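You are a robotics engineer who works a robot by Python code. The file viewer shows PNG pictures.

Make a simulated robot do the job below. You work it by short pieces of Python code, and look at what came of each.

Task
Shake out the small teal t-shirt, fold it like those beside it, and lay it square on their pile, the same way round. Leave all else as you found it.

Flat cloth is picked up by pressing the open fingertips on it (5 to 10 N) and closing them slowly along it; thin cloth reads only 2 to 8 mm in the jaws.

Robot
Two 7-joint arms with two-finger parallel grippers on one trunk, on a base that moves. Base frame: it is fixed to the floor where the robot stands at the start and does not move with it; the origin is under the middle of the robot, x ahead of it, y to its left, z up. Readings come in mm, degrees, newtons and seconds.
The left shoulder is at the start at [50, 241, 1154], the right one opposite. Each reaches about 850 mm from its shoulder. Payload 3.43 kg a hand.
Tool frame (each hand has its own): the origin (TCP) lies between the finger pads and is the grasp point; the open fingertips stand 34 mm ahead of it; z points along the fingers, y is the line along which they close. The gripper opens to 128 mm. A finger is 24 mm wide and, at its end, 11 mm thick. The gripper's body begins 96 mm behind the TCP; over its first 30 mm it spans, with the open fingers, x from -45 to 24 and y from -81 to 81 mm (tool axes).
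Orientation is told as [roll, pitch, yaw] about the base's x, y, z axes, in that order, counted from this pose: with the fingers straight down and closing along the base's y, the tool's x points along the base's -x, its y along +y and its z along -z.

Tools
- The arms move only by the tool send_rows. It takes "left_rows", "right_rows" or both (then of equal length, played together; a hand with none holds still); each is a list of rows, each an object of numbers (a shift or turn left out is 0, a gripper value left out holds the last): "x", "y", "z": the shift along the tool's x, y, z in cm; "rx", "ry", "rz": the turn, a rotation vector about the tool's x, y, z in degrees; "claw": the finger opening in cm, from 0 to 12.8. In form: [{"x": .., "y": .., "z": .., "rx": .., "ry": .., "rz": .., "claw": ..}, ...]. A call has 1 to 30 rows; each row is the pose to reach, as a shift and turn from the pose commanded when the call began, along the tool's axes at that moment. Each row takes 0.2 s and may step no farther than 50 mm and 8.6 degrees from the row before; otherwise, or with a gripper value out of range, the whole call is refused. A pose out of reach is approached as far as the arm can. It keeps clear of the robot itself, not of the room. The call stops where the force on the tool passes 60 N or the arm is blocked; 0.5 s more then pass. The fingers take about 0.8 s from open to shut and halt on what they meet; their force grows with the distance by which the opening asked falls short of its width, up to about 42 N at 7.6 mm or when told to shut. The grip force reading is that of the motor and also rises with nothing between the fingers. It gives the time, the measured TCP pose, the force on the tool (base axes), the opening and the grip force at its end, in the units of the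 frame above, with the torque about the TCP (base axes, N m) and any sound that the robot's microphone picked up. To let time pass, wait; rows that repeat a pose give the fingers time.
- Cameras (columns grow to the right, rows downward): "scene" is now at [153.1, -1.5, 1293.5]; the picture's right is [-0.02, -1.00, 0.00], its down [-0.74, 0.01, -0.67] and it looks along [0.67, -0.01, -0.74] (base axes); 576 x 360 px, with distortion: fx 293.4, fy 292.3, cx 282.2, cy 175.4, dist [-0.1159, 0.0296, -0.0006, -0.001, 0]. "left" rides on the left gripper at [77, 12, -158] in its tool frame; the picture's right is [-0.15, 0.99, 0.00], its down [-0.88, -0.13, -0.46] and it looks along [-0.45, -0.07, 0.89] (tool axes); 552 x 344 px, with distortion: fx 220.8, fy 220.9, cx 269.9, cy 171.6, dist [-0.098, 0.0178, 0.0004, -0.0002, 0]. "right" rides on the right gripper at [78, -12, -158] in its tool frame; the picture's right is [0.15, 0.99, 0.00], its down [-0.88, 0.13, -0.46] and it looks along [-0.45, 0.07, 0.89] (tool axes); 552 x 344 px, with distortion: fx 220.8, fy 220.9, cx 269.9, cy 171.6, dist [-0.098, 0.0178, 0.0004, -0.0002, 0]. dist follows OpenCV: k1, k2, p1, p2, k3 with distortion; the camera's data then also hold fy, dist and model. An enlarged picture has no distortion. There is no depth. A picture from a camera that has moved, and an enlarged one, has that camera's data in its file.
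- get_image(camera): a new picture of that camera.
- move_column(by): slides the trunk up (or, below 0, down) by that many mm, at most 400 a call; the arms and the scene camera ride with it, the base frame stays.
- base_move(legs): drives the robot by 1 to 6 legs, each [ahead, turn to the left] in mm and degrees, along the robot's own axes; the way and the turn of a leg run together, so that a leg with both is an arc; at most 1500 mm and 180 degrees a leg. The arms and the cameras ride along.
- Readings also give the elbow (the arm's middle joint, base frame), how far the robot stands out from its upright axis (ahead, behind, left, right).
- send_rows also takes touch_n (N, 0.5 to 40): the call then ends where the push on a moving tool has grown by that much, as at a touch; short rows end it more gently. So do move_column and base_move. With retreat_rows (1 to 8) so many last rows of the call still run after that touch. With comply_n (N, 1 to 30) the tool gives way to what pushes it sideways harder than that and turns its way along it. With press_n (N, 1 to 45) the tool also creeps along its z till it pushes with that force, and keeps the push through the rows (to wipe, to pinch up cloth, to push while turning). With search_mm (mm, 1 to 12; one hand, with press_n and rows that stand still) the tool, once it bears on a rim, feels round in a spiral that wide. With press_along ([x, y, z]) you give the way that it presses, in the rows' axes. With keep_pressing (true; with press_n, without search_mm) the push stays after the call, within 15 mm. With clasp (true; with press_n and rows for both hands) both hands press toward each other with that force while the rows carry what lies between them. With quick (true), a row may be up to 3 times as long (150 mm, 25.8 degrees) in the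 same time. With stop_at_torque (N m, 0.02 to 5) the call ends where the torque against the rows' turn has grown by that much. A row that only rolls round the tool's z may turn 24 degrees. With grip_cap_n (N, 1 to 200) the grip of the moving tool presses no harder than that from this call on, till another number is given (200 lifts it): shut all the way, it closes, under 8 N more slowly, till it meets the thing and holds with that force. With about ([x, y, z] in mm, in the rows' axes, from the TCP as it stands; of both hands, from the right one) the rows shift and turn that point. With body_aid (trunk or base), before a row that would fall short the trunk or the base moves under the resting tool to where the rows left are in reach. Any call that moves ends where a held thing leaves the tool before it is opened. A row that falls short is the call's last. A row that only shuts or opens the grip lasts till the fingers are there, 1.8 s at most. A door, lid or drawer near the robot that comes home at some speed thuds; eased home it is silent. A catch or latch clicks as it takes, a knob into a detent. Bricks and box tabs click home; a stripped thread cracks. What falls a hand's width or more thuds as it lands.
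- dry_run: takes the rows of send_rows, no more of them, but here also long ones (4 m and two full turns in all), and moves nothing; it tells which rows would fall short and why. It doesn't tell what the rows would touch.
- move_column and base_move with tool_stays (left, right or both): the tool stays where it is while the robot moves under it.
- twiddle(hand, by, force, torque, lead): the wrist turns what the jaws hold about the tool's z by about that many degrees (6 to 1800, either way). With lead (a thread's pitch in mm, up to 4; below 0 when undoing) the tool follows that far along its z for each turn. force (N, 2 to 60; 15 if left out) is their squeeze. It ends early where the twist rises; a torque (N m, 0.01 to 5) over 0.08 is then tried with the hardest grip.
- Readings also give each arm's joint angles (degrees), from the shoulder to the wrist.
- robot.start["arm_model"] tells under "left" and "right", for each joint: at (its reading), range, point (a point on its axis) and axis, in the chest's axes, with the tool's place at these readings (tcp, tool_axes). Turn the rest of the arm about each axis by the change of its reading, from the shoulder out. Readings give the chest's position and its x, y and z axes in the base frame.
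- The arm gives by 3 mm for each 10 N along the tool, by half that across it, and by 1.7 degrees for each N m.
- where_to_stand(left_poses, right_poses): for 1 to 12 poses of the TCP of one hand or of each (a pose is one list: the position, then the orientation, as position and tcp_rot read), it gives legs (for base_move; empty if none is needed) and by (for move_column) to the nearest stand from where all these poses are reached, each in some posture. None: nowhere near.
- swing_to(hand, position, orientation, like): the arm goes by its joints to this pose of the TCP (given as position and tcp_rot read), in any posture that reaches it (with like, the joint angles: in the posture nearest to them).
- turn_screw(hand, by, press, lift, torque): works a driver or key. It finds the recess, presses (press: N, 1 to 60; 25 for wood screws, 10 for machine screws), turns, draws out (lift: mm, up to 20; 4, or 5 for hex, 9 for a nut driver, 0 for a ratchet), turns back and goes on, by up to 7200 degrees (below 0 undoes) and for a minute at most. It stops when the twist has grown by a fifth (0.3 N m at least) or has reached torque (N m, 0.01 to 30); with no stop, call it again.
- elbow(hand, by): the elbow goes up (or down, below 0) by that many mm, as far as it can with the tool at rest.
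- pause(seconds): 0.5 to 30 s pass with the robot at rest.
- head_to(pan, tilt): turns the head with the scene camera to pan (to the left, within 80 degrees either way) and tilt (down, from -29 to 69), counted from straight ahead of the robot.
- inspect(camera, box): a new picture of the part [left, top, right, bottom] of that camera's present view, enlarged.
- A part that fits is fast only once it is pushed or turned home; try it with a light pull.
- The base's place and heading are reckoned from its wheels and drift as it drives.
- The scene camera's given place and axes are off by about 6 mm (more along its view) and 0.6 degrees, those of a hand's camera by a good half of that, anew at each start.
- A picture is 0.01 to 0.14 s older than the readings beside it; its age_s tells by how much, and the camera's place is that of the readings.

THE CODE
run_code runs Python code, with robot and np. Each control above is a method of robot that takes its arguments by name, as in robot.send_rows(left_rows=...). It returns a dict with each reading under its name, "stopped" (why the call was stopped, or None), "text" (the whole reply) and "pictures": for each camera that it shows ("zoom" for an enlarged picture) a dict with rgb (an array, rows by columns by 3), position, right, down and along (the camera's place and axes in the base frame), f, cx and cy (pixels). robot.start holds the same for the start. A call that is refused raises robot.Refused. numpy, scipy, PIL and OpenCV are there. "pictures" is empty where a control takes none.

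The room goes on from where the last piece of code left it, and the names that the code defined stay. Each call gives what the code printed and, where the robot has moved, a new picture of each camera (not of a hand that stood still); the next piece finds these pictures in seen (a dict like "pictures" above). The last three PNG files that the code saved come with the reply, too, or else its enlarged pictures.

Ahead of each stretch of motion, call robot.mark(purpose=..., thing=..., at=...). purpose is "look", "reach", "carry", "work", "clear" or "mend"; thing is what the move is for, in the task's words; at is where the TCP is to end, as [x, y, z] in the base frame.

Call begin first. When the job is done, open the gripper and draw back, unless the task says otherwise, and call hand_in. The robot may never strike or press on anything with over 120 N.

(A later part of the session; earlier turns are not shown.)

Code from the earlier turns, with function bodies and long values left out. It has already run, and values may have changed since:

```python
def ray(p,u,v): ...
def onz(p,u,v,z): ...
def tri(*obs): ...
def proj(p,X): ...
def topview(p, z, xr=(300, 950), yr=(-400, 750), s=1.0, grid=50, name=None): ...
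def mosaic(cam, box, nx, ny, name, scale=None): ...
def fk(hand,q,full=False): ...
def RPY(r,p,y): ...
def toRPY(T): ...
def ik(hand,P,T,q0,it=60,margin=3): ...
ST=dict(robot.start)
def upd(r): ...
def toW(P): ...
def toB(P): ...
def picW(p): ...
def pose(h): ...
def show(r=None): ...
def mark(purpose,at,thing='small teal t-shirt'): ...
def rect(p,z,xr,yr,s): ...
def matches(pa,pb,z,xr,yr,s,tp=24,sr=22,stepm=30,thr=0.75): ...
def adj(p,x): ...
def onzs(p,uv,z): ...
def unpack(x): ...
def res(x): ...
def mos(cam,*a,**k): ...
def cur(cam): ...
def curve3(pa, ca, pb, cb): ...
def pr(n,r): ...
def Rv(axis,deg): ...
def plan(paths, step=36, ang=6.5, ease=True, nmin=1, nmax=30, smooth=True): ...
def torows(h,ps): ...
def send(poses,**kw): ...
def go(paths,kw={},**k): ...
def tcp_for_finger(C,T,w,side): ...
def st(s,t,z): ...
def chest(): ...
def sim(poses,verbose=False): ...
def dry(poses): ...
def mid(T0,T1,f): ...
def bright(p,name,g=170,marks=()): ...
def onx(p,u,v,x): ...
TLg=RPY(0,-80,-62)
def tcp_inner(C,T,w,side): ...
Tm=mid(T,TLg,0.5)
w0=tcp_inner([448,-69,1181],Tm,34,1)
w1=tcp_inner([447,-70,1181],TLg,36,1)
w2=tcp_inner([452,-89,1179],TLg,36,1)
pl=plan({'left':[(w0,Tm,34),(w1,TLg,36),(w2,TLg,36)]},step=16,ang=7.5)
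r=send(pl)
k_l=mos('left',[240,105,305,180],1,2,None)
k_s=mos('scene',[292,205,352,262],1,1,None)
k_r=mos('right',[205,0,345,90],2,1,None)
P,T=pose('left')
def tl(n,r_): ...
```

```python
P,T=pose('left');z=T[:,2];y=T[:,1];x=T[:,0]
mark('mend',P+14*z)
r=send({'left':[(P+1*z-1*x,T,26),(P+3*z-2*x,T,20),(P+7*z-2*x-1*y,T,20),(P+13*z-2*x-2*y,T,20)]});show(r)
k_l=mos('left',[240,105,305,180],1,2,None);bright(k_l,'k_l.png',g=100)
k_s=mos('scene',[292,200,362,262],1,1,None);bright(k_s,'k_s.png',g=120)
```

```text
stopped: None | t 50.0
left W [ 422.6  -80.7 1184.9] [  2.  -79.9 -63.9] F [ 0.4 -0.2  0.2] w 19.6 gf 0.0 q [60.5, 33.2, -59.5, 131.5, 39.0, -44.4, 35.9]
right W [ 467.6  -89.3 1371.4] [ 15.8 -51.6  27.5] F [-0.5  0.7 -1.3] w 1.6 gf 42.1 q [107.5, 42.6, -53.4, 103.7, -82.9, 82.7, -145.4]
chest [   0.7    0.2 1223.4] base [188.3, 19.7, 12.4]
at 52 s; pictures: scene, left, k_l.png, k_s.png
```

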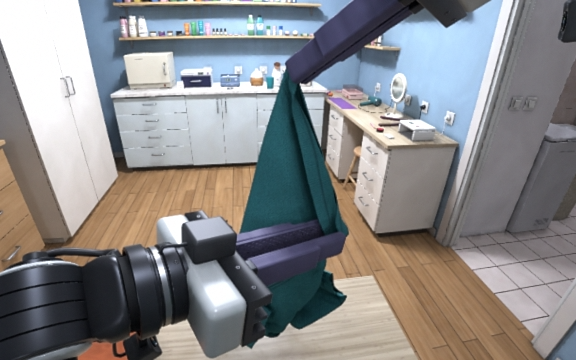

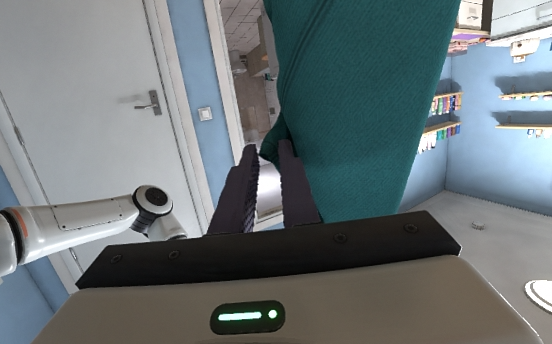

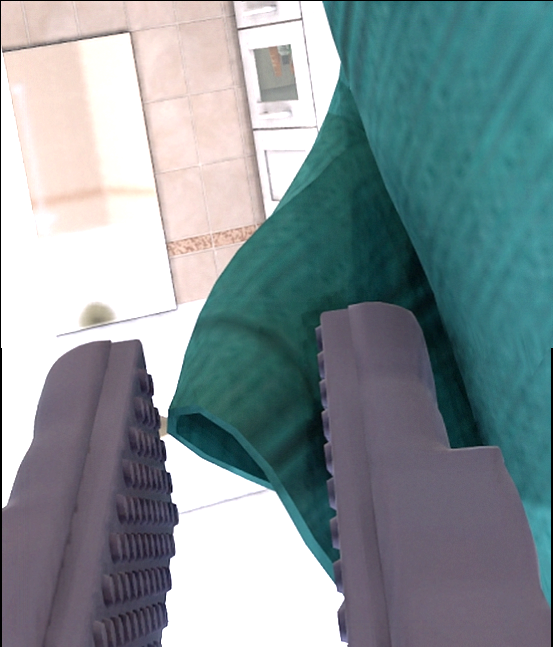

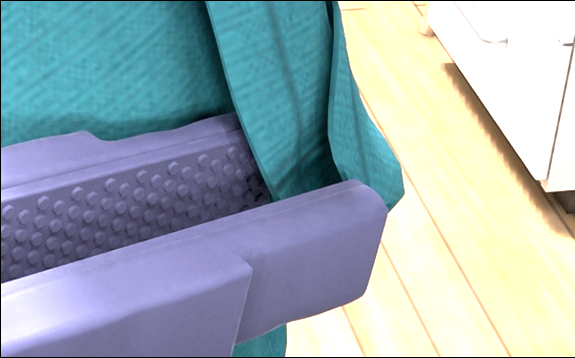

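```python
P,T=pose('left')
for r_ in curve3(k_l,[(240,437),(270,470),(285,505),(305,540),(330,580)],k_s,[(295,245),(272,200),(250,140),(232,95),(207,5)]):tl('rear',r_)
for r_ in curve3(k_l,[(200,450),(235,470),(270,486)],k_s,[(345,215),(335,170),(329,140),(333,60),(328,5)]):tl('front',r_)
```

```text
rear [ 433.2 -103.4 1180.5] [0.1, 0.1] tool [-0.1 -1.3 25.4]
rear [ 435.4 -101.4 1184.7] [0.1, 0.1] tool [-4.1  1.6 24. ]
rear [ 436.   -99.9 1188.8] [0.0, 0.0] tool [-7.9  2.8 22.3]
rear [ 437.1  -98.4 1193. ] [0.1, 0.1] tool [-11.9   4.5  20.7]
rear [ 438.6  -96.5 1197.9] [0.1, 0.1] tool [-16.5   6.7  18.9]
front [ 433.6 -116.7 1184.1] [0.0, 0.0] tool [-5.8 -7.2 36.5]
front [ 437.7 -116.4 1187.7] [0.0, 0.0] tool [-9.5 -3.4 37.5]
front [ 442.  -116.3 1190.8] [0.0, 0.0] tool [-12.9   0.4  38.9]
at 52 s; pictures: none, as the robot has not moved
```

```python
P,T=pose('left');z=T[:,2]
mark('reach',P+5*z)
r=send({'left':[(P+3*z,T,12),(P+5*z,T,0),(P+5*z,T,0),(P+5*z,T,0)]});show(r)
k_l=mos('left',[240,105,305,180],1,2,None);bright(k_l,'k_l.png',g=100)
k_s=mos('scene',[292,200,362,262],1,1,None);bright(k_s,'k_s.png',g=120)
```

```text
stopped: None | t 53.5
left W [ 424.5  -84.5 1183.6] [  2.2 -80.  -64.2] F [ 0.8 -0.9  0. ] w 2.2 gf 15.2 q [60.5, 32.4, -59.7, 130.9, 38.5, -44.4, 35.9]
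right W [ 467.6  -89.1 1371.4] [ 15.8 -51.6  27.5] F [ 0.9  0.1 -1.2] w 1.6 gf 42.3 q [107.5, 42.6, -53.4, 103.7, -82.9, 82.7, -145.4]
chest [   0.6    0.3 1223.4] base [188.3, 19.7, 12.4]
at 55 s; pictures: scene, left, k_l.png, k_s.png
```

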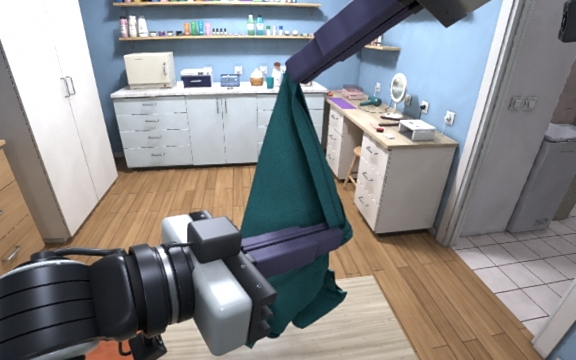

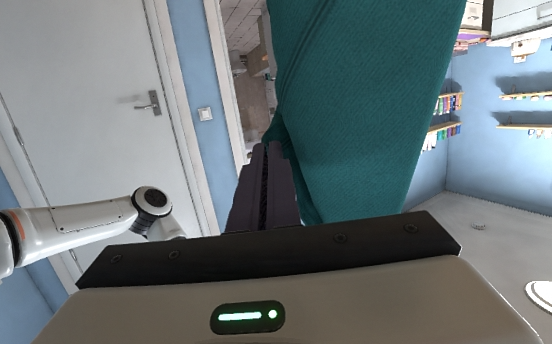

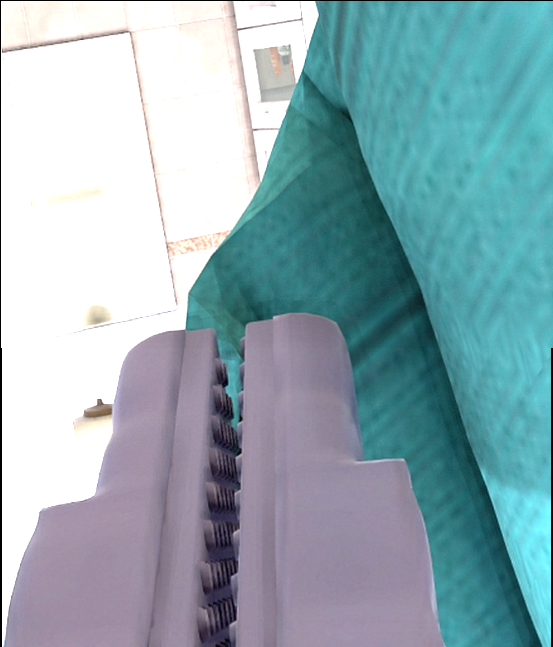

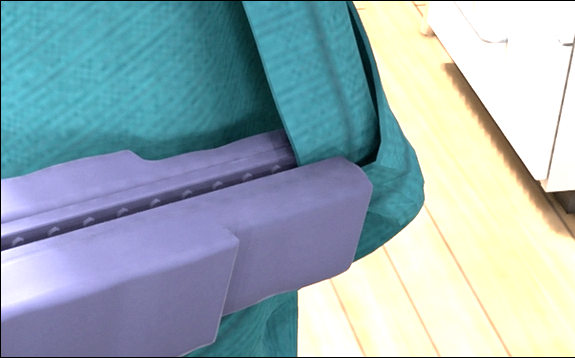

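```python
def tcp_tip(C,T,d=27): return np.array(C,float)-d*T[:,2]
PL,TL=pose('left');PR,TR=pose('right')
TLh=RPY(0,-58,-62);TRh=RPY(0,-70,60)
gL=[[425,-45,1205],[430,15,1290],[445,10,1365]];gR=[[484,-80,1345],[478,-110,1300],[468,-95,1250]]
print([np.linalg.norm(np.array(a)-b) for a,b in zip(gL,gR)])
fl=(0.2,0.65,1)
pl=plan({'left':[(tcp_tip(g,mid(TL,TLh,f)),mid(TL,TLh,f),0) for g,f in zip(gL,fl)],
         'right':[(tcp_tip(g,mid(TR,TRh,f)),mid(TR,TRh,f),0) for g,f in zip(gR,fl)]},step=30)
sim(pl);dry(pl)
mark('work',pl['left'][-1][0])
r=send(pl);show(r)
```

```text
[np.float64(155.90381650235506), np.float64(134.27211177307072), np.float64(157.41346829290052)]
left worst 0.1 end [104.1  38.  -50.2 104.5 102.2 -75.9  15.4] maxstep 11.849051344650007 q4max 135.7784640383271
right worst 36.0 end [  58.9   61.8  -27.4  127.   -86.7   55.5 -170. ] maxstep 17.599897827211514 q4max 127.01647679707497
10 rows: right hand would fall short: row 9, 10 (row 9: joint 7 at its end (1 is at the shoulder); short by 18.0 mm and 4.0 degrees; another posture of the arm reaches the last pose; with body_aid the robot looks for a place from which the rows are in reach)
stopped: None | t 63.0
left W [ 428.8   32.8 1341.3] [  0.  -61.4 -62.3] F [-0.  -0.6 -0.1] w 2.2 gf 15.8 q [96.5, 43.4, -49.2, 114.2, 99.0, -69.0, 16.6]
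right W [ 465.6 -129.6 1290. ] [  7.6 -66.4  49.1] F [ 0.6 -0.7 -0.5] w 1.6 gf 41.8 q [62.9, 46.8, -18.1, 118.8, -88.2, 76.9, -172.6]
chest [   0.6    0.3 1223.2] base [188.3, 19.7, 12.4]
at 63 s; pictures: scene, right, left
```

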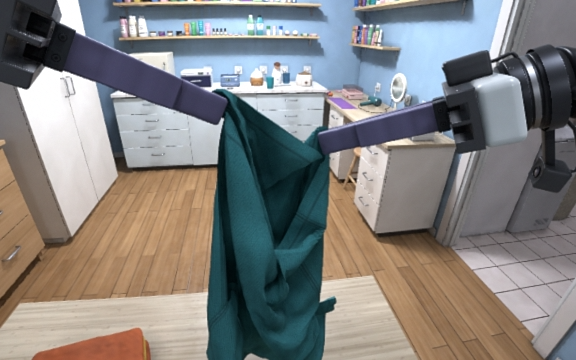

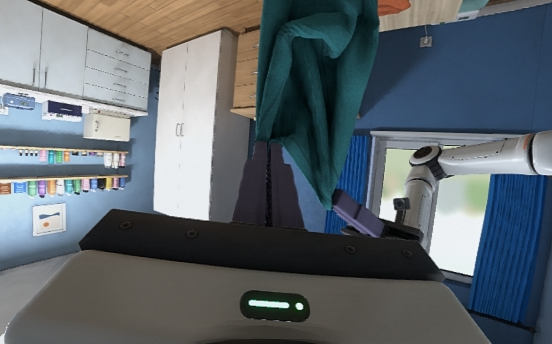

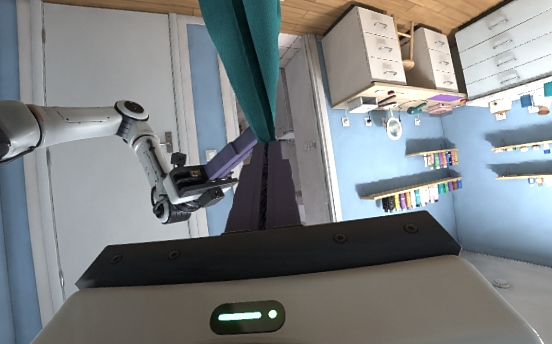

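```python
print(r['text'])
print(torows('left',pl['left'])[-1])
h_s=mos('scene',[195,70,350,360],2,3,None);bright(h_s,'h_s.png',g=125)
k_l=mos('left',[235,105,305,180],1,1,None);bright(k_l,'k_l.png',g=110)
```

```text
clock: 63.0
left_position: [596.5, 143.8, 1341.3]
left_tcp_rot: [0.0, -61.4, -49.8]
left_contact_force: [0.1, -0.6, -0.1]
left_ft_torque: [0.03, 0.03, 0.04]
left_grip_width: 2.2
left_finger_force: 15.8
left_joint angles: [96.5, 43.4, -49.2, 114.2, 99.0, -69.0, 16.6]
left_elbow: [368.2, 512.7, 1261.9]
right_position: [667.6, -6.8, 1290.0]
right_tcp_rot: [7.6, -66.4, 61.6]
right_contact_force: [0.7, -0.6, -0.5]
right_ft_torque: [0.03, 0.02, -0.01]
right_grip_width: 1.6
right_finger_force: 41.8
right_joint angles: [62.9, 46.8, -18.1, 118.8, -88.2, 76.9, -172.6]
right_elbow: [535.2, -378.6, 1140.4]
right hand out of reach, approached as far as the arm can: row 8 (row 8: joint 7 at its end (1 is at the shoulder); short by 8.0 mm and 2.0 degrees)
left joints allow a turn about the tool's z of: [190.0, -160.0]
right joints allow a turn about the tool's z of: [340.0, 0.0]
trunk travel left (down, up): [-395.0, 6.0]
robot x, y, heading: [188.3, 19.7, 12.4]
stands out: [494.0, 280.0, 515.0, 537.0]
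chest position: [185.5, 19.4, 1223.2]
chest axes: [[0.9761, 0.2171, 0.0], [-0.2171, 0.9761, 0.0], [0.0, 0.0, 1.0]]
head pan, tilt: [-7.9, 27.0]
{'x': -3.568, 'y': 0.367, 'z': -1.396, 'rx': -0.259, 'ry': 3.4, 'rz': -0.151, 'claw': 0.0}
at 68 s; pictures: h_s.png, k_l.png
```

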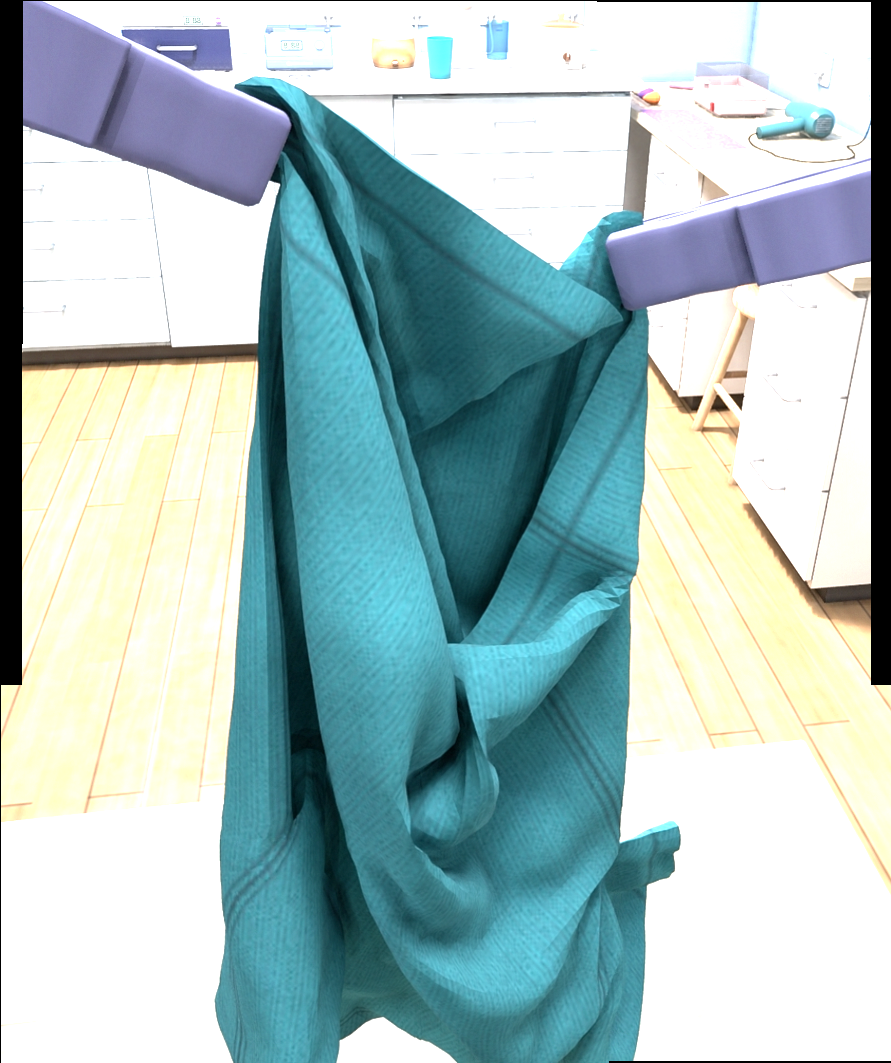

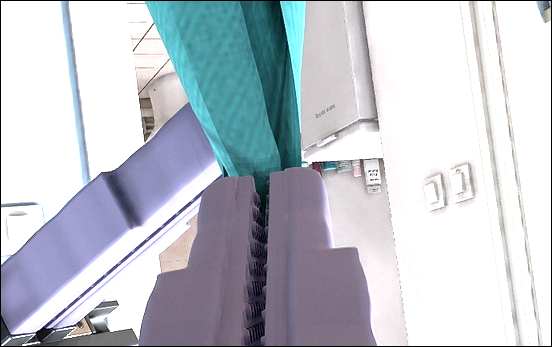

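```python
def dry(poses):
    t=robot.dry_run(**{h+'_rows':torows(h,p[:30]) for h,p in poses.items()})['text']
    print(len(next(iter(poses.values()))),'rows:',t);return 'every row is in reach' in t and 'fall short' not in t
PL,TL=pose('left');PR,TR=pose('right')
TRg=RPY(0,76,-108)
Rz=lambda a:Rv([0,0,1],a)
Tb=TRg@Rz(180)   # same pointing, camera below
def tr(f): return mid(TR,Tb,min(1,f*1.5))@Rz(180*f)
PLh=tcp_tip([445,5,1385],TLh)
R_=[(PR,TR,25),(PR-45*TR[:,2],tr(0.06),45),([425,-200,1240],tr(0.35),45),([410,-200,1160],tr(0.68),45),([400,-170,1110],tr(1.0),40)]
L_=[(PL,TL,0),(PL,TL,0),((PL+PLh)/2,mid(TL,TLh,.5),0),(PLh,TLh,0),(PLh,TLh,0)]
pl=plan({'left':L_[1:],'right':R_[1:]},ang=7.8,ease=False)
pl={'left':[(PL,TL,0)]*2+pl['left'],'right':[(PR,TR,20),(PR,TR,30)]+[(a,b,max(c,35)) for a,b,c in pl['right']]}
sim(pl);ok=dry(pl)
if ok:
    mark('clear',[400,-170,1110]);r=send(pl);show(r)
```

```text
left worst 0.5 end [106.6  35.5 -49.9 100.9 102.5 -77.7  15.3] maxstep 1.2305603214588814 q4max 114.09250948081497
right worst 7.9 end [ -0.1  63.5   3.3 124.4 -55.6  51.4 -54.1] maxstep 7.843764771230553 q4max 124.43791655410399
25 rows: every row is in reach
stopped: None | t 74.9
left W [ 435.4   27.1 1401.6] [  0.2 -57.9 -61.9] F [-0.2 -0.1 -0.6] w 2.2 gf 15.1 q [106.6, 35.4, -49.3, 100.4, 102.5, -78.5, 15.0]
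right W [ 395.8 -167.8 1110.1] [   0.6   76.  -107.6] F [ 0.3 -0.4 -0.8] w 39.6 gf 0.0 q [-1.7, 65.0, 3.6, 125.6, -54.6, 49.4, -54.9]
chest [   0.6    0.3 1223.7] base [188.3, 19.7, 12.4]
at 75 s; pictures: scene, right, left
```

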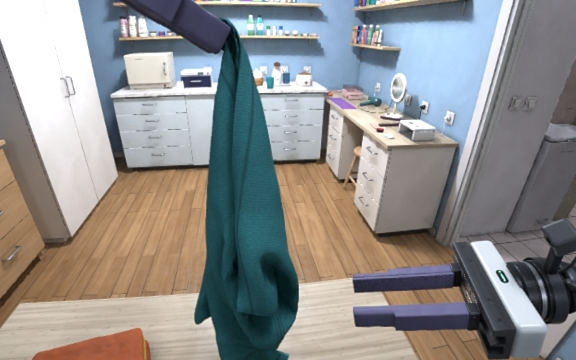

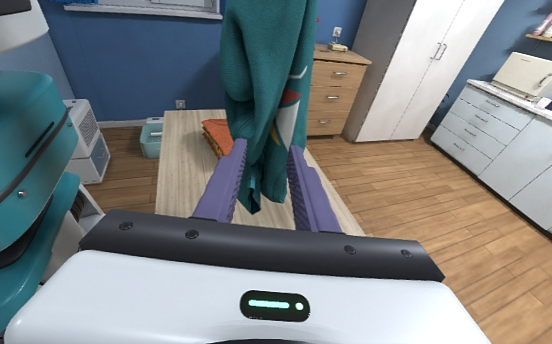

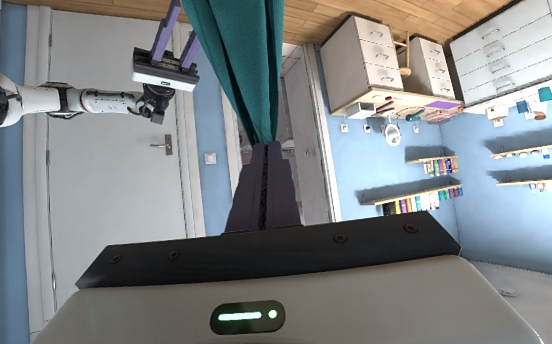

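```python
r=upd(robot.pause(seconds=2))
h_s=mos('scene',[180,10,315,360],2,4,None);bright(h_s,'h_s.png',g=105)
h_r=mos('right',[205,0,325,220],2,3,None);bright(h_r,'h_r.png',g=105)
h_l=mos('left',[175,0,305,150],2,2,None);bright(h_l,'h_l.png',g=110)
```

```text
at 77 s; pictures: scene, h_s.png, h_r.png, h_l.png
```

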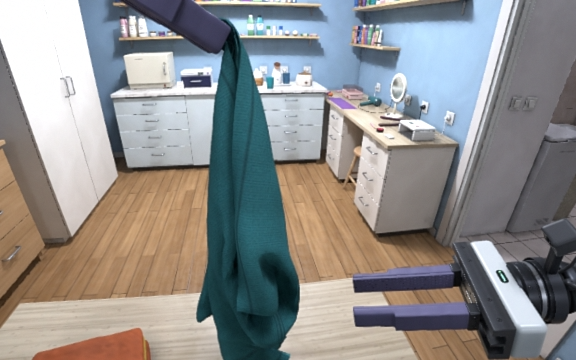

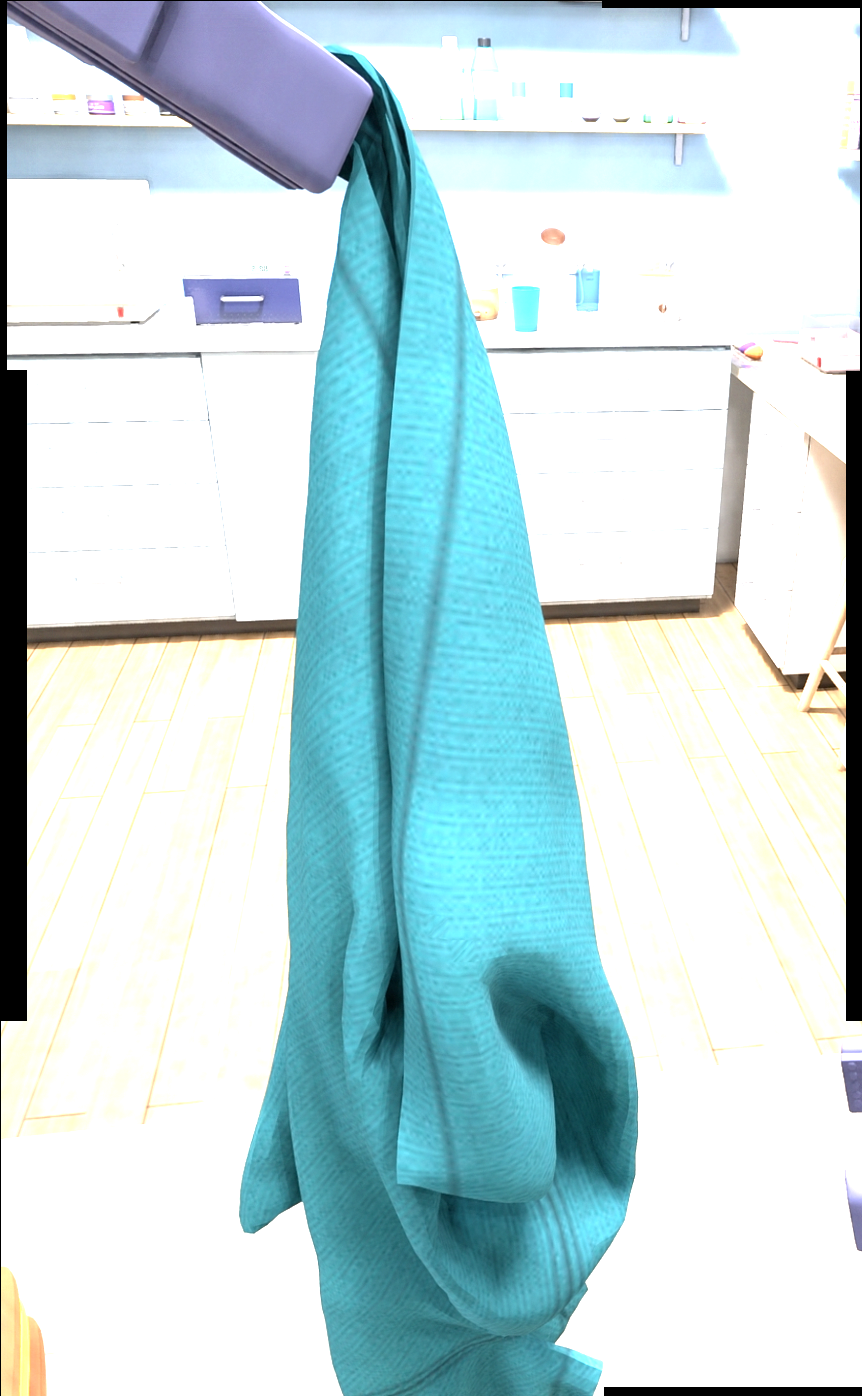

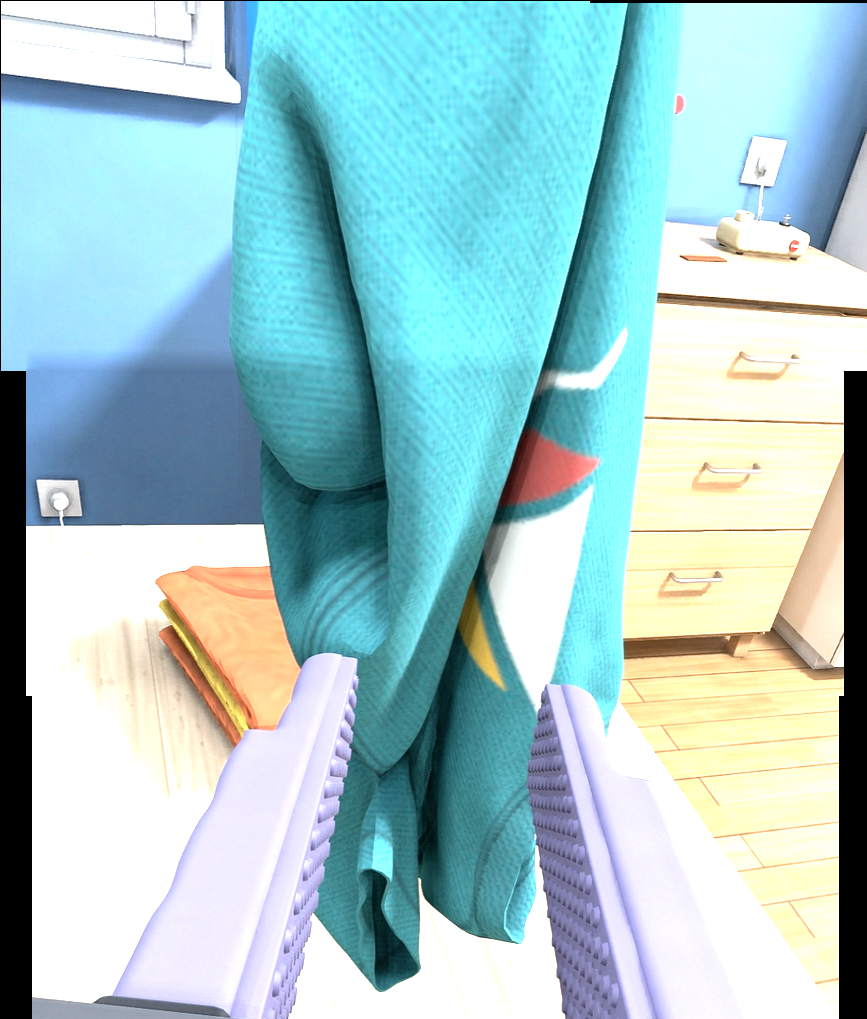

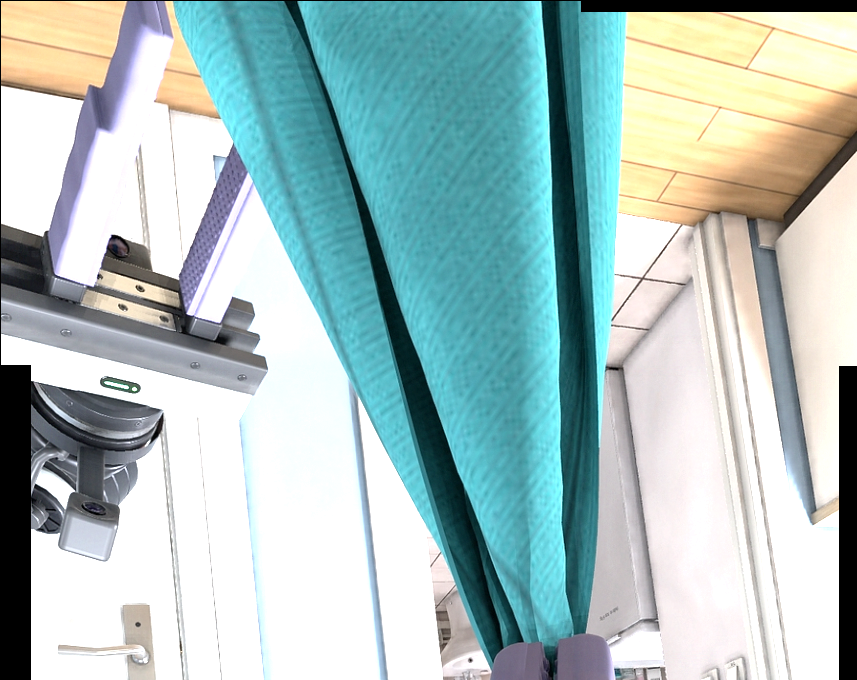

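```python
for r_ in curve3(h_l,[(300,10),(345,150),(390,290),(440,460)],h_s,[(398,1183),(404,1000),(395,850),(385,650),(392,420),(408,200)]):print('hem edge',r_)
for r_ in curve3(h_l,[(235,10),(265,140),(310,280),(350,370)],h_s,[(452,1188),(430,1030),(405,860),(435,620),(458,420),(460,280)]):print('stitch',r_)
print('bulge',tri((h_s,520,1203),(h_r,305,487)),'dimple',tri((h_s,487,975),(h_r,272,62)))
print('cuff',tri((h_s,600,1365),(h_r,375,872)))
for x in(380,400,420):print(onx(h_s,398,1183,x))
PL,TL=pose('left');G=PL+27*TL[:,2];print(G)
for yaw in(0,20,40,60):
  for tilt in(30,50,70):
    for g in([440,0,1385],[430,30,1370]):
        T=RPY(0,-tilt,yaw);q=np.array(ST['left_joint angles'])
        for f in np.linspace(0.1,1,10):
            Tm=mid(TL,T,f);q,e=ik('left',tcp_tip(G+(np.array(g)-G)*f,Tm)-chest(),Tm,q,margin=2)
        print(yaw,tilt,g,round(e),q)
```

```text
hem edge (array([ 407.4,   -5.2, 1219.1]), [0.0, 0.0])
hem edge (array([ 414.5,   -5.4, 1253. ]), [0.1, 0.1])
hem edge (array([ 421.9,   -6.5, 1286.5]), [0.0, 0.0])
hem edge (array([ 430.5,  -10. , 1326.5]), [0.1, 0.1])
stitch (array([ 393. ,   -9.2, 1219.1]), [0.1, 0.1])
stitch (array([ 397.2,  -11.3, 1249.3]), [0.1, 0.1])
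stitch (array([ 405.4,  -16.5, 1280. ]), [0.1, 0.1])
stitch (array([ 413.5,  -20. , 1300. ]), [0.0, 0.0])
bulge (array([ 392.9,  -34.7, 1107.6]), [0.3, 0.3]) dimple (array([ 383.1,  -26.5, 1203.8]), [0.2, 0.2])
cuff (array([419.2, -66. , 977.2]), [0.9, 0.9])
[ 380.    -1.5 1137. ]
[ 400.     0.2 1111.7]
[ 420.     1.9 1086.3]
[ 446.1    6.9 1387.4]
0 30 [440, 0, 1385] 0 [ 135.6    4.9  -72.5   69.    98.6 -112.7   68.3]
0 30 [430, 30, 1370] 0 [ 133.8   11.6  -71.6   79.   100.2 -113.    71.8]
0 50 [440, 0, 1385] 0 [ 135.2   10.6  -71.9   92.7   85.9 -107.3   80.7]
0 50 [430, 30, 1370] 0 [ 133.8   16.4  -70.8  100.9   87.2 -108.2   83.1]
0 70 [440, 0, 1385] 0 [ 133.    12.1  -73.5  111.5   68.1 -108.2   92. ]
0 70 [430, 30, 1370] 0 [ 131.6   17.3  -72.3  119.2   69.4 -109.7   94. ]
20 30 [440, 0, 1385] 0 [ 144.1   -2.5  -87.3   58.7  107.  -113.    80.6]
20 30 [430, 30, 1370] 0 [ 142.5    5.1  -85.3   70.7  107.1 -113.    85.5]
20 50 [440, 0, 1385] 0 [ 142.9   -0.3  -82.7   79.2   90.4 -113.    92.5]
20 50 [430, 30, 1370] 0 [ 142.5    6.   -82.6   89.1   92.4 -113.    96.4]
20 70 [440, 0, 1385] 0 [ 144.9   -1.1  -87.2   95.3   78.4 -112.9  103.1]
20 70 [430, 30, 1370] 0 [ 145.5    4.2  -87.7  104.2   80.7 -112.9  107.2]
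40 30 [440, 0, 1385] 0 [ 153.2  -15.2 -113.4   42.1  127.2 -113.    85.5]
40 30 [430, 30, 1370] 0 [ 150.8   -4.6 -103.2   58.3  119.6 -113.    94.4]
40 50 [440, 0, 1385] 0 [ 153.2  -14.2 -103.2   59.5  106.3 -113.    96.8]
40 50 [430, 30, 1370] 0 [ 152.7   -6.6 -100.6   72.4  105.7 -113.   103.1]
40 70 [440, 0, 1385] 0 [ 155.4  -17.  -104.8   73.3   94.9 -113.   105.6]
40 70 [430, 30, 1370] 0 [ 155.8  -11.  -104.    84.5   96.  -112.9  111.3]
60 30 [440, 0, 1385] 28 [ 156.9  -21.  -132.6   39.7  144.1 -113.    96.5]
60 30 [430, 30, 1370] 3 [ 158.9  -21.  -138.8   42.5  149.2 -113.    94.1]
60 50 [440, 0, 1385] 37 [ 157.9  -21.  -121.    52.8  122.1 -113.   103.4]
60 50 [430, 30, 1370] 12 [ 159.5  -21.  -124.6   55.5  125.8 -113.   103.5]
60 70 [440, 0, 1385] 55 [ 159.1  -21.  -117.6   67.7  107.2 -113.   109. ]
60 70 [430, 30, 1370] 31 [ 160.6  -21.  -119.9   71.2  110.6 -113.   111.4]
at 77 s; pictures: none, as the robot has not moved
```

```python
PL,TL=pose('left');G=PL+27*TL[:,2]
Tv=RPY(0,-32,-70)
for roll in(-150,-140,-130,-120):
    wp=[]
    for f in(0.25,0.5,0.75,1):
        T=mid(TL,Tv,min(1,f*1.6))@Rz(roll*f);wp.append((tcp_tip(G+np.array([-6,0,0])*f,T),T,0))
    pl=plan({'left':wp},ang=7.8);sim(pl)
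    if dry(pl):break
else: pl=None
print(roll)
if pl:
    mark('work',wp[-1][0]);r=send(pl);r=upd(robot.pause(seconds=2));show(r)
    h_s=mos('scene',[195,170,330,360],2,3,None);bright(h_s,'h_s.png',g=105)
    h_r=mos('right',[205,0,335,200],2,3,None);bright(h_r,'h_r.png',g=105)
```

```text
left worst 0.5 end [128.2  20.7 -71.6  68.6 121.8 -97.6 145.7] maxstep 7.639773403062833 q4max 98.88595622250402
20 rows: every row is in reach
-150
stopped: None | t 84.2
left W [ 432.9   20.6 1410.6] [-17.2  27.5  76.1] F [-0.3  0.4 -0.4] w 2.2 gf 16.7 q [127.7, 21.3, -70.5, 69.6, 121.3, -97.9, 146.7]
right W [ 396.1 -168.1 1110.5] [   0.7   76.  -107.5] F [-0.1  0.1 -0.6] w 39.6 gf 0.0 q [-1.6, 65.0, 3.6, 125.5, -54.5, 49.5, -54.9]
chest [   0.6    0.3 1223.7] base [188.3, 19.7, 12.4]
at 86 s; pictures: scene, left, h_s.png, h_r.png
```

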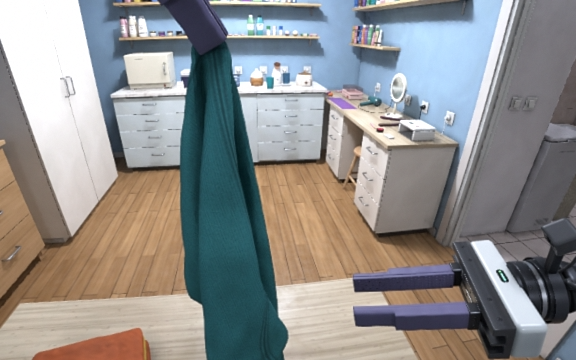

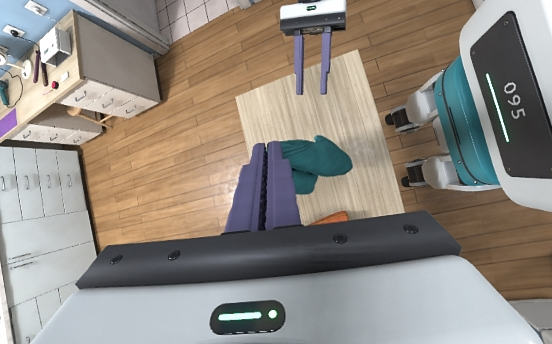

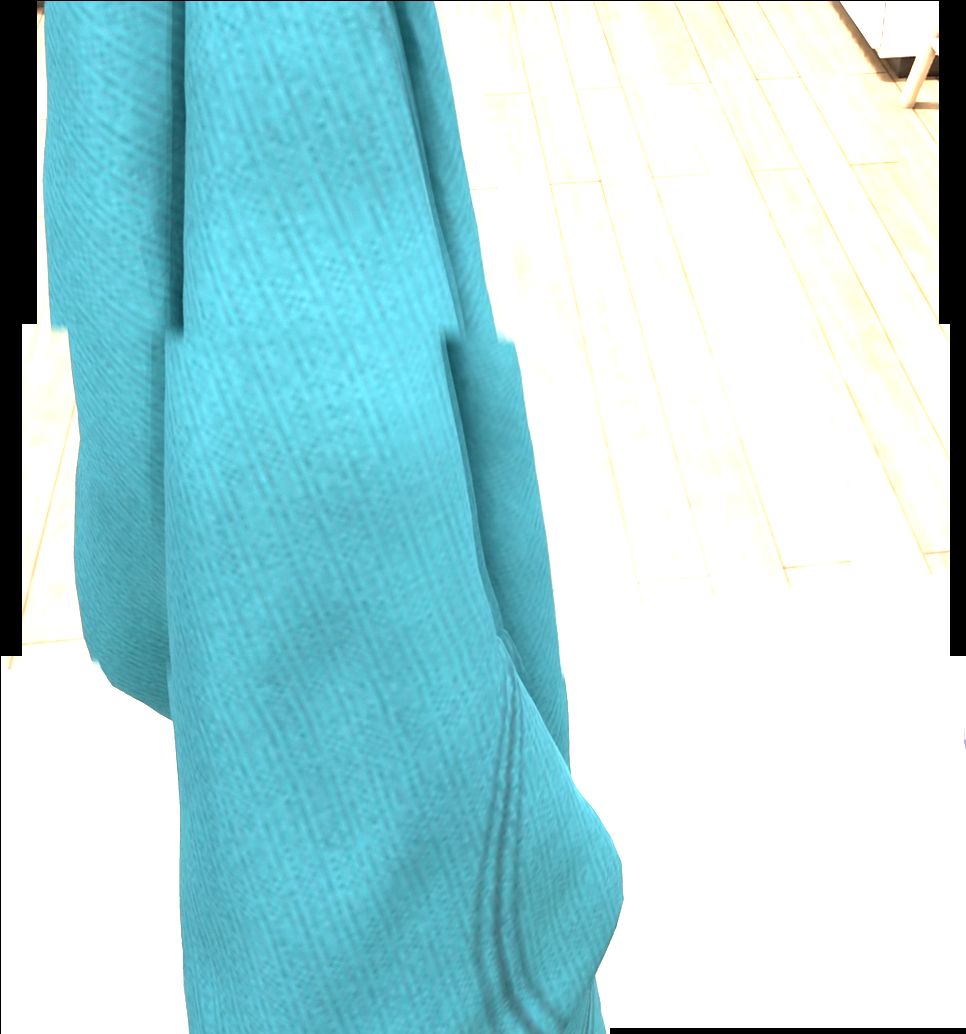

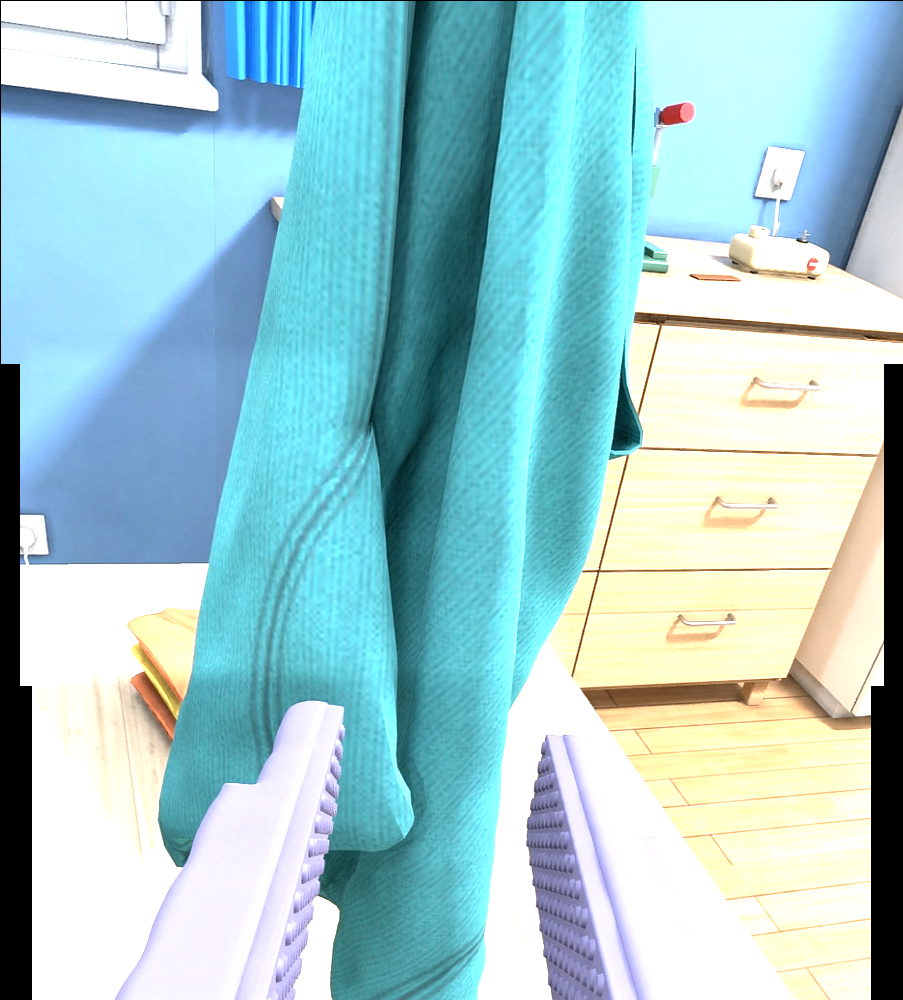

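```python
r=upd(robot.pause(seconds=3))
h_r=mos('right',[250,0,330,130],1,2,None);bright(h_r,'h_r.png',g=105)
h_l=mos('left',[240,120,360,215],2,1,None);bright(h_l,'h_l.png',g=110)
h_s=mos('scene',[170,150,300,360],1,2,None);bright(h_s,'h_s.png',g=105)
```

```text
at 89 s; pictures: scene, h_r.png, h_l.png, h_s.png
```

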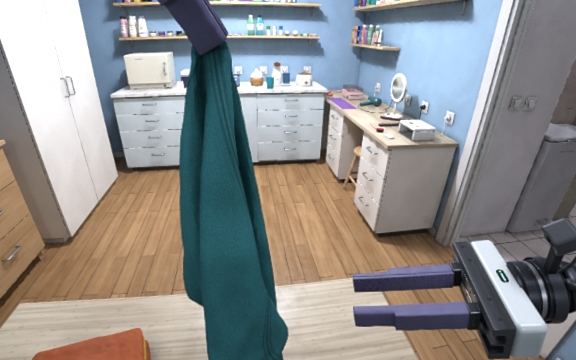

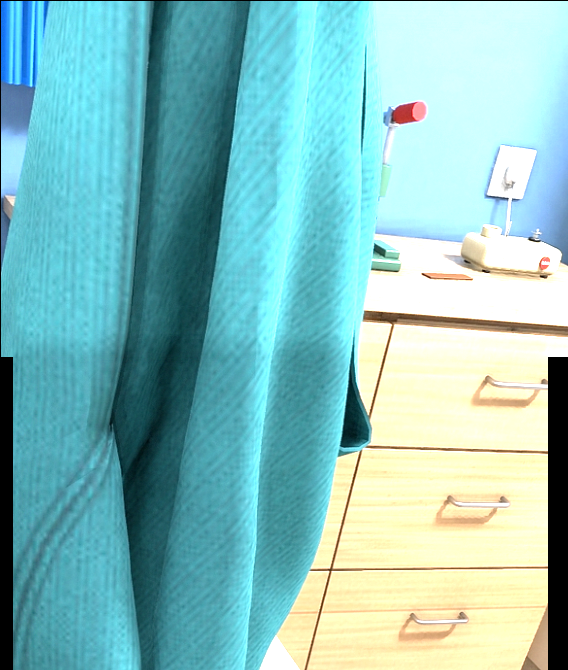

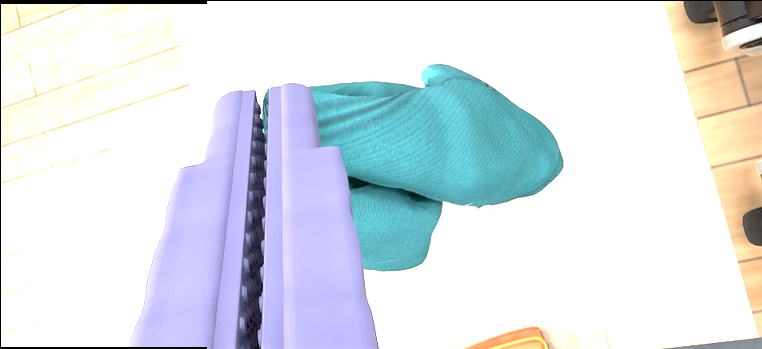

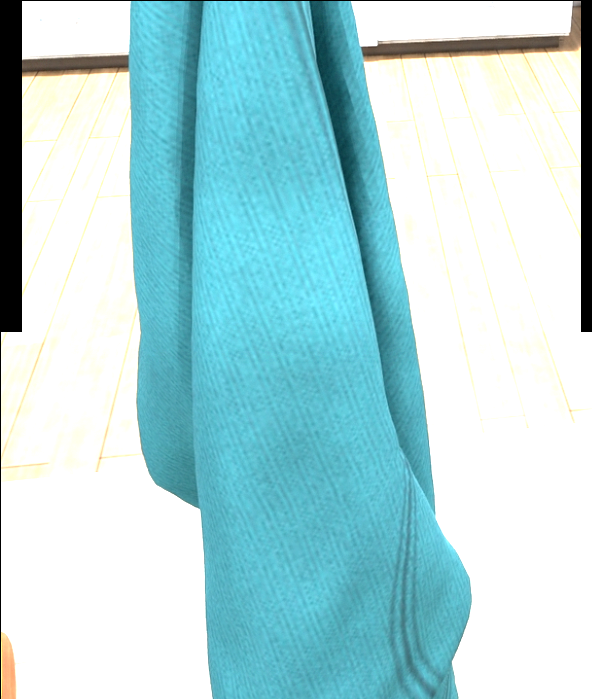

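```python
def ony(p,u,v,y):
    o,d=ray(p,u,v);return o+d*(y-o[1])/d[1]
for y in(-10,10,30,50):print(ony(h_r,369,441,y))
print('armpit',tri((h_r,112,425),(h_s,402,450)))
PL,TL=pose('left');print(PL+27*TL[:,2]);print(h_r['position'])
h_r_old=h_r
PR,TR=pose('right')
TRg=RPY(0,80,-90)
Ppre=np.array([500,-95,1135.])
pl=plan({'right':[([465,-150,1122],mid(TR,TRg,0.55),32),(Ppre,TRg,28)]},step=30);sim(pl);dry(pl)
```

```text
[ 504.6  -10.  1124.6]
[ 515.8   10.  1117.4]
[ 527.    30.  1110.2]
[ 538.2   50.  1103.1]
armpit (array([ 413.9,  -33.5, 1131.9]), [3.4, 3.4])
[ 437.8    7.1 1387.7]
[ 343.7 -297.6 1227.7]
right worst 0.1 end [ 45.8  39.1 -29.3  89.9 -56.4  72.4 -60.5] maxstep 13.845461188897561 q4max 119.76763904394876
6 rows: every row is in reach
at 89 s; pictures: scene
```

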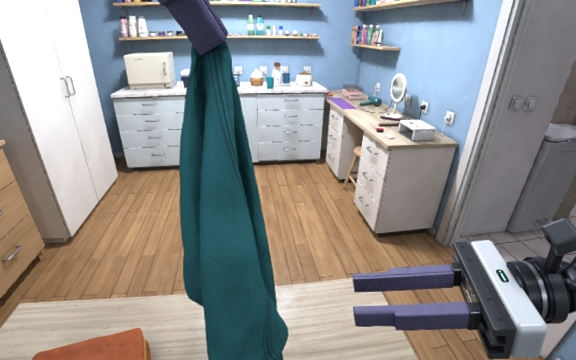

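```python
Ppre=np.array([520,-85,1124.])
mark('reach',[515,-10,1120])
pl=plan({'right':[([478,-150,1118],mid(TR,TRg,0.55),32),(Ppre,TRg,28)]},step=30)
if dry(pl):
    r=send(pl);show(r)
    h_r=mos('right',[215,60,325,190],2,2,None);bright(h_r,'h_r.png',g=100)
```

```text
7 rows: every row is in reach
stopped: None | t 90.9
left W [ 431.8   21.2 1410.9] [-17.2  27.5  76.1] F [ 0.3 -0.6 -1. ] w 2.2 gf 16.0 q [127.7, 21.3, -70.5, 69.7, 121.3, -97.9, 146.9]
right W [ 518.   -86.  1124.2] [ -0.7  80.  -90.5] F [-1.9 -0.3 -0.8] w 28.8 gf 0.0 q [47.1, 35.1, -29.8, 84.6, -58.7, 74.0, -62.6]
chest [   0.6    0.3 1223.7] base [188.3, 19.7, 12.4]
at 91 s; pictures: scene, right, h_r.png
```

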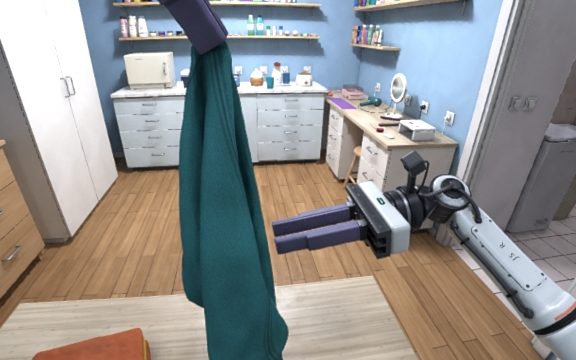

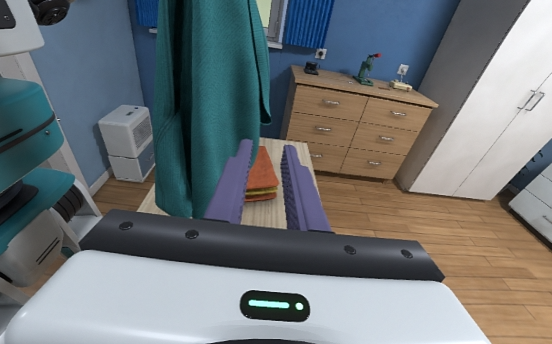

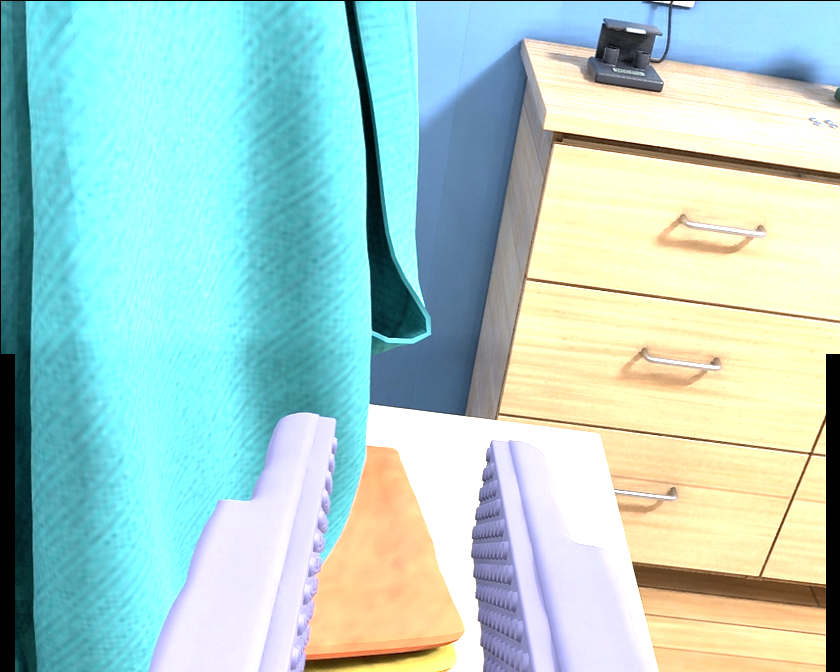

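```python
print('tip',tri((h_r_old,370,437),(h_r,430,326)))
for r_ in curve3(h_r_old,[(358,446),(366,410),(358,380),(355,345)],h_r,[(375,338),(415,341),(430,326),(415,295),(390,250),(380,190),(368,100),(352,5)]):print(r_)
for y in(-40,-20,0):print('pleat silhouette',ony(h_r,370,335,y),ony(h_r_old,341,440,y))
h2=mos('right',[248,95,285,135],1,1,None);bright(h2,'h2.png',g=80)
```

```text
tip (array([ 521.1,   20.4, 1116.3]), [1.3, 1.3])
(array([ 516.8,   18.6, 1113.1]), [0.6, 0.6])
(array([ 517.1,   19.5, 1124. ]), [0.0, 0.0])
(array([ 510.7,   18. , 1133.6]), [0.1, 0.1])
(array([ 506.4,   17.4, 1144.2]), [0.0, 0.0])
pleat silhouette [ 506.8  -40.  1141.1] [ 479.3  -40.  1135.3]
pleat silhouette [ 506.6  -20.  1131.8] [ 489.8  -20.  1128.1]
pleat silhouette [ 506.4    0.  1122.5] [ 500.3    0.  1120.9]
at 91 s; pictures: h2.png
```

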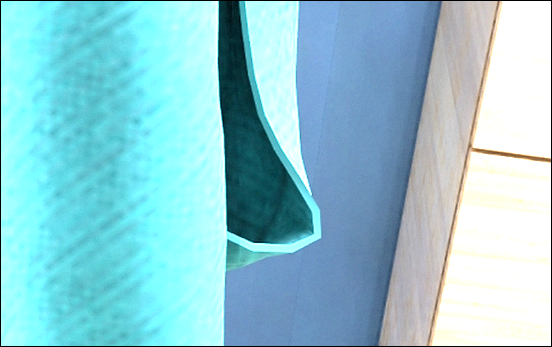

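```python
def frame(z,y):
    z=np.array(z,float);z/=np.linalg.norm(z);y=np.array(y,float);y-=z*(y@z);y/=np.linalg.norm(y);return np.c_[np.cross(y,z),y,z]
TS=frame([-0.06,0.9,-0.43],[-0.42,0,-0.9]);nS=-TS[:,1];bS=-TS[:,0];print(TS)
C=np.array([521,20,1116.])
def at(d,b,n): return C+(d-34)*TS[:,2]+b*bS+n*nS
PR,TR=pose('right')
pl=plan({'right':[((PR+at(-25,-6,3))/2+[6,0,6],mid(TR,TS,0.55),32),(at(-22,-5,3),TS,33),(at(-8,-4,3),TS,33)]},step=25,ang=7.9);sim(pl)
if dry(pl):
    mark('reach',at(21,4,0));r=send(pl);show(r)
    h_r2=mos('right',[215,85,325,190],2,2,None);bright(h_r2,'h_r.png',g=100,marks=[C])
```

```text
[[ 0.9 -0.4 -0.1]
 [-0.1 -0.4  0.9]
 [-0.4 -0.8 -0.4]]
right worst 0.3 end [ 71.2  33.2 -57.   80.3 -58.2  69.   61.7] maxstep 8.617489321778166 q4max 86.7683164210928
17 rows: every row is in reach
stopped: None | t 94.8
left W [ 432.    21.3 1411. ] [-17.2  27.5  76.1] F [-0.   0.3 -0.2] w 2.2 gf 16.3 q [127.7, 21.3, -70.5, 69.7, 121.3, -97.9, 146.9]
right W [ 530.8  -17.4 1133.9] [-62.1 -24.8 171. ] F [ 0.4 -0.1 -1.1] w 32.6 gf 0.0 q [71.1, 33.2, -57.0, 79.9, -58.0, 68.7, 61.3]
chest [   0.6    0.3 1223.7] base [188.3, 19.7, 12.4]
at 95 s; pictures: scene, right, h_r.png
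```

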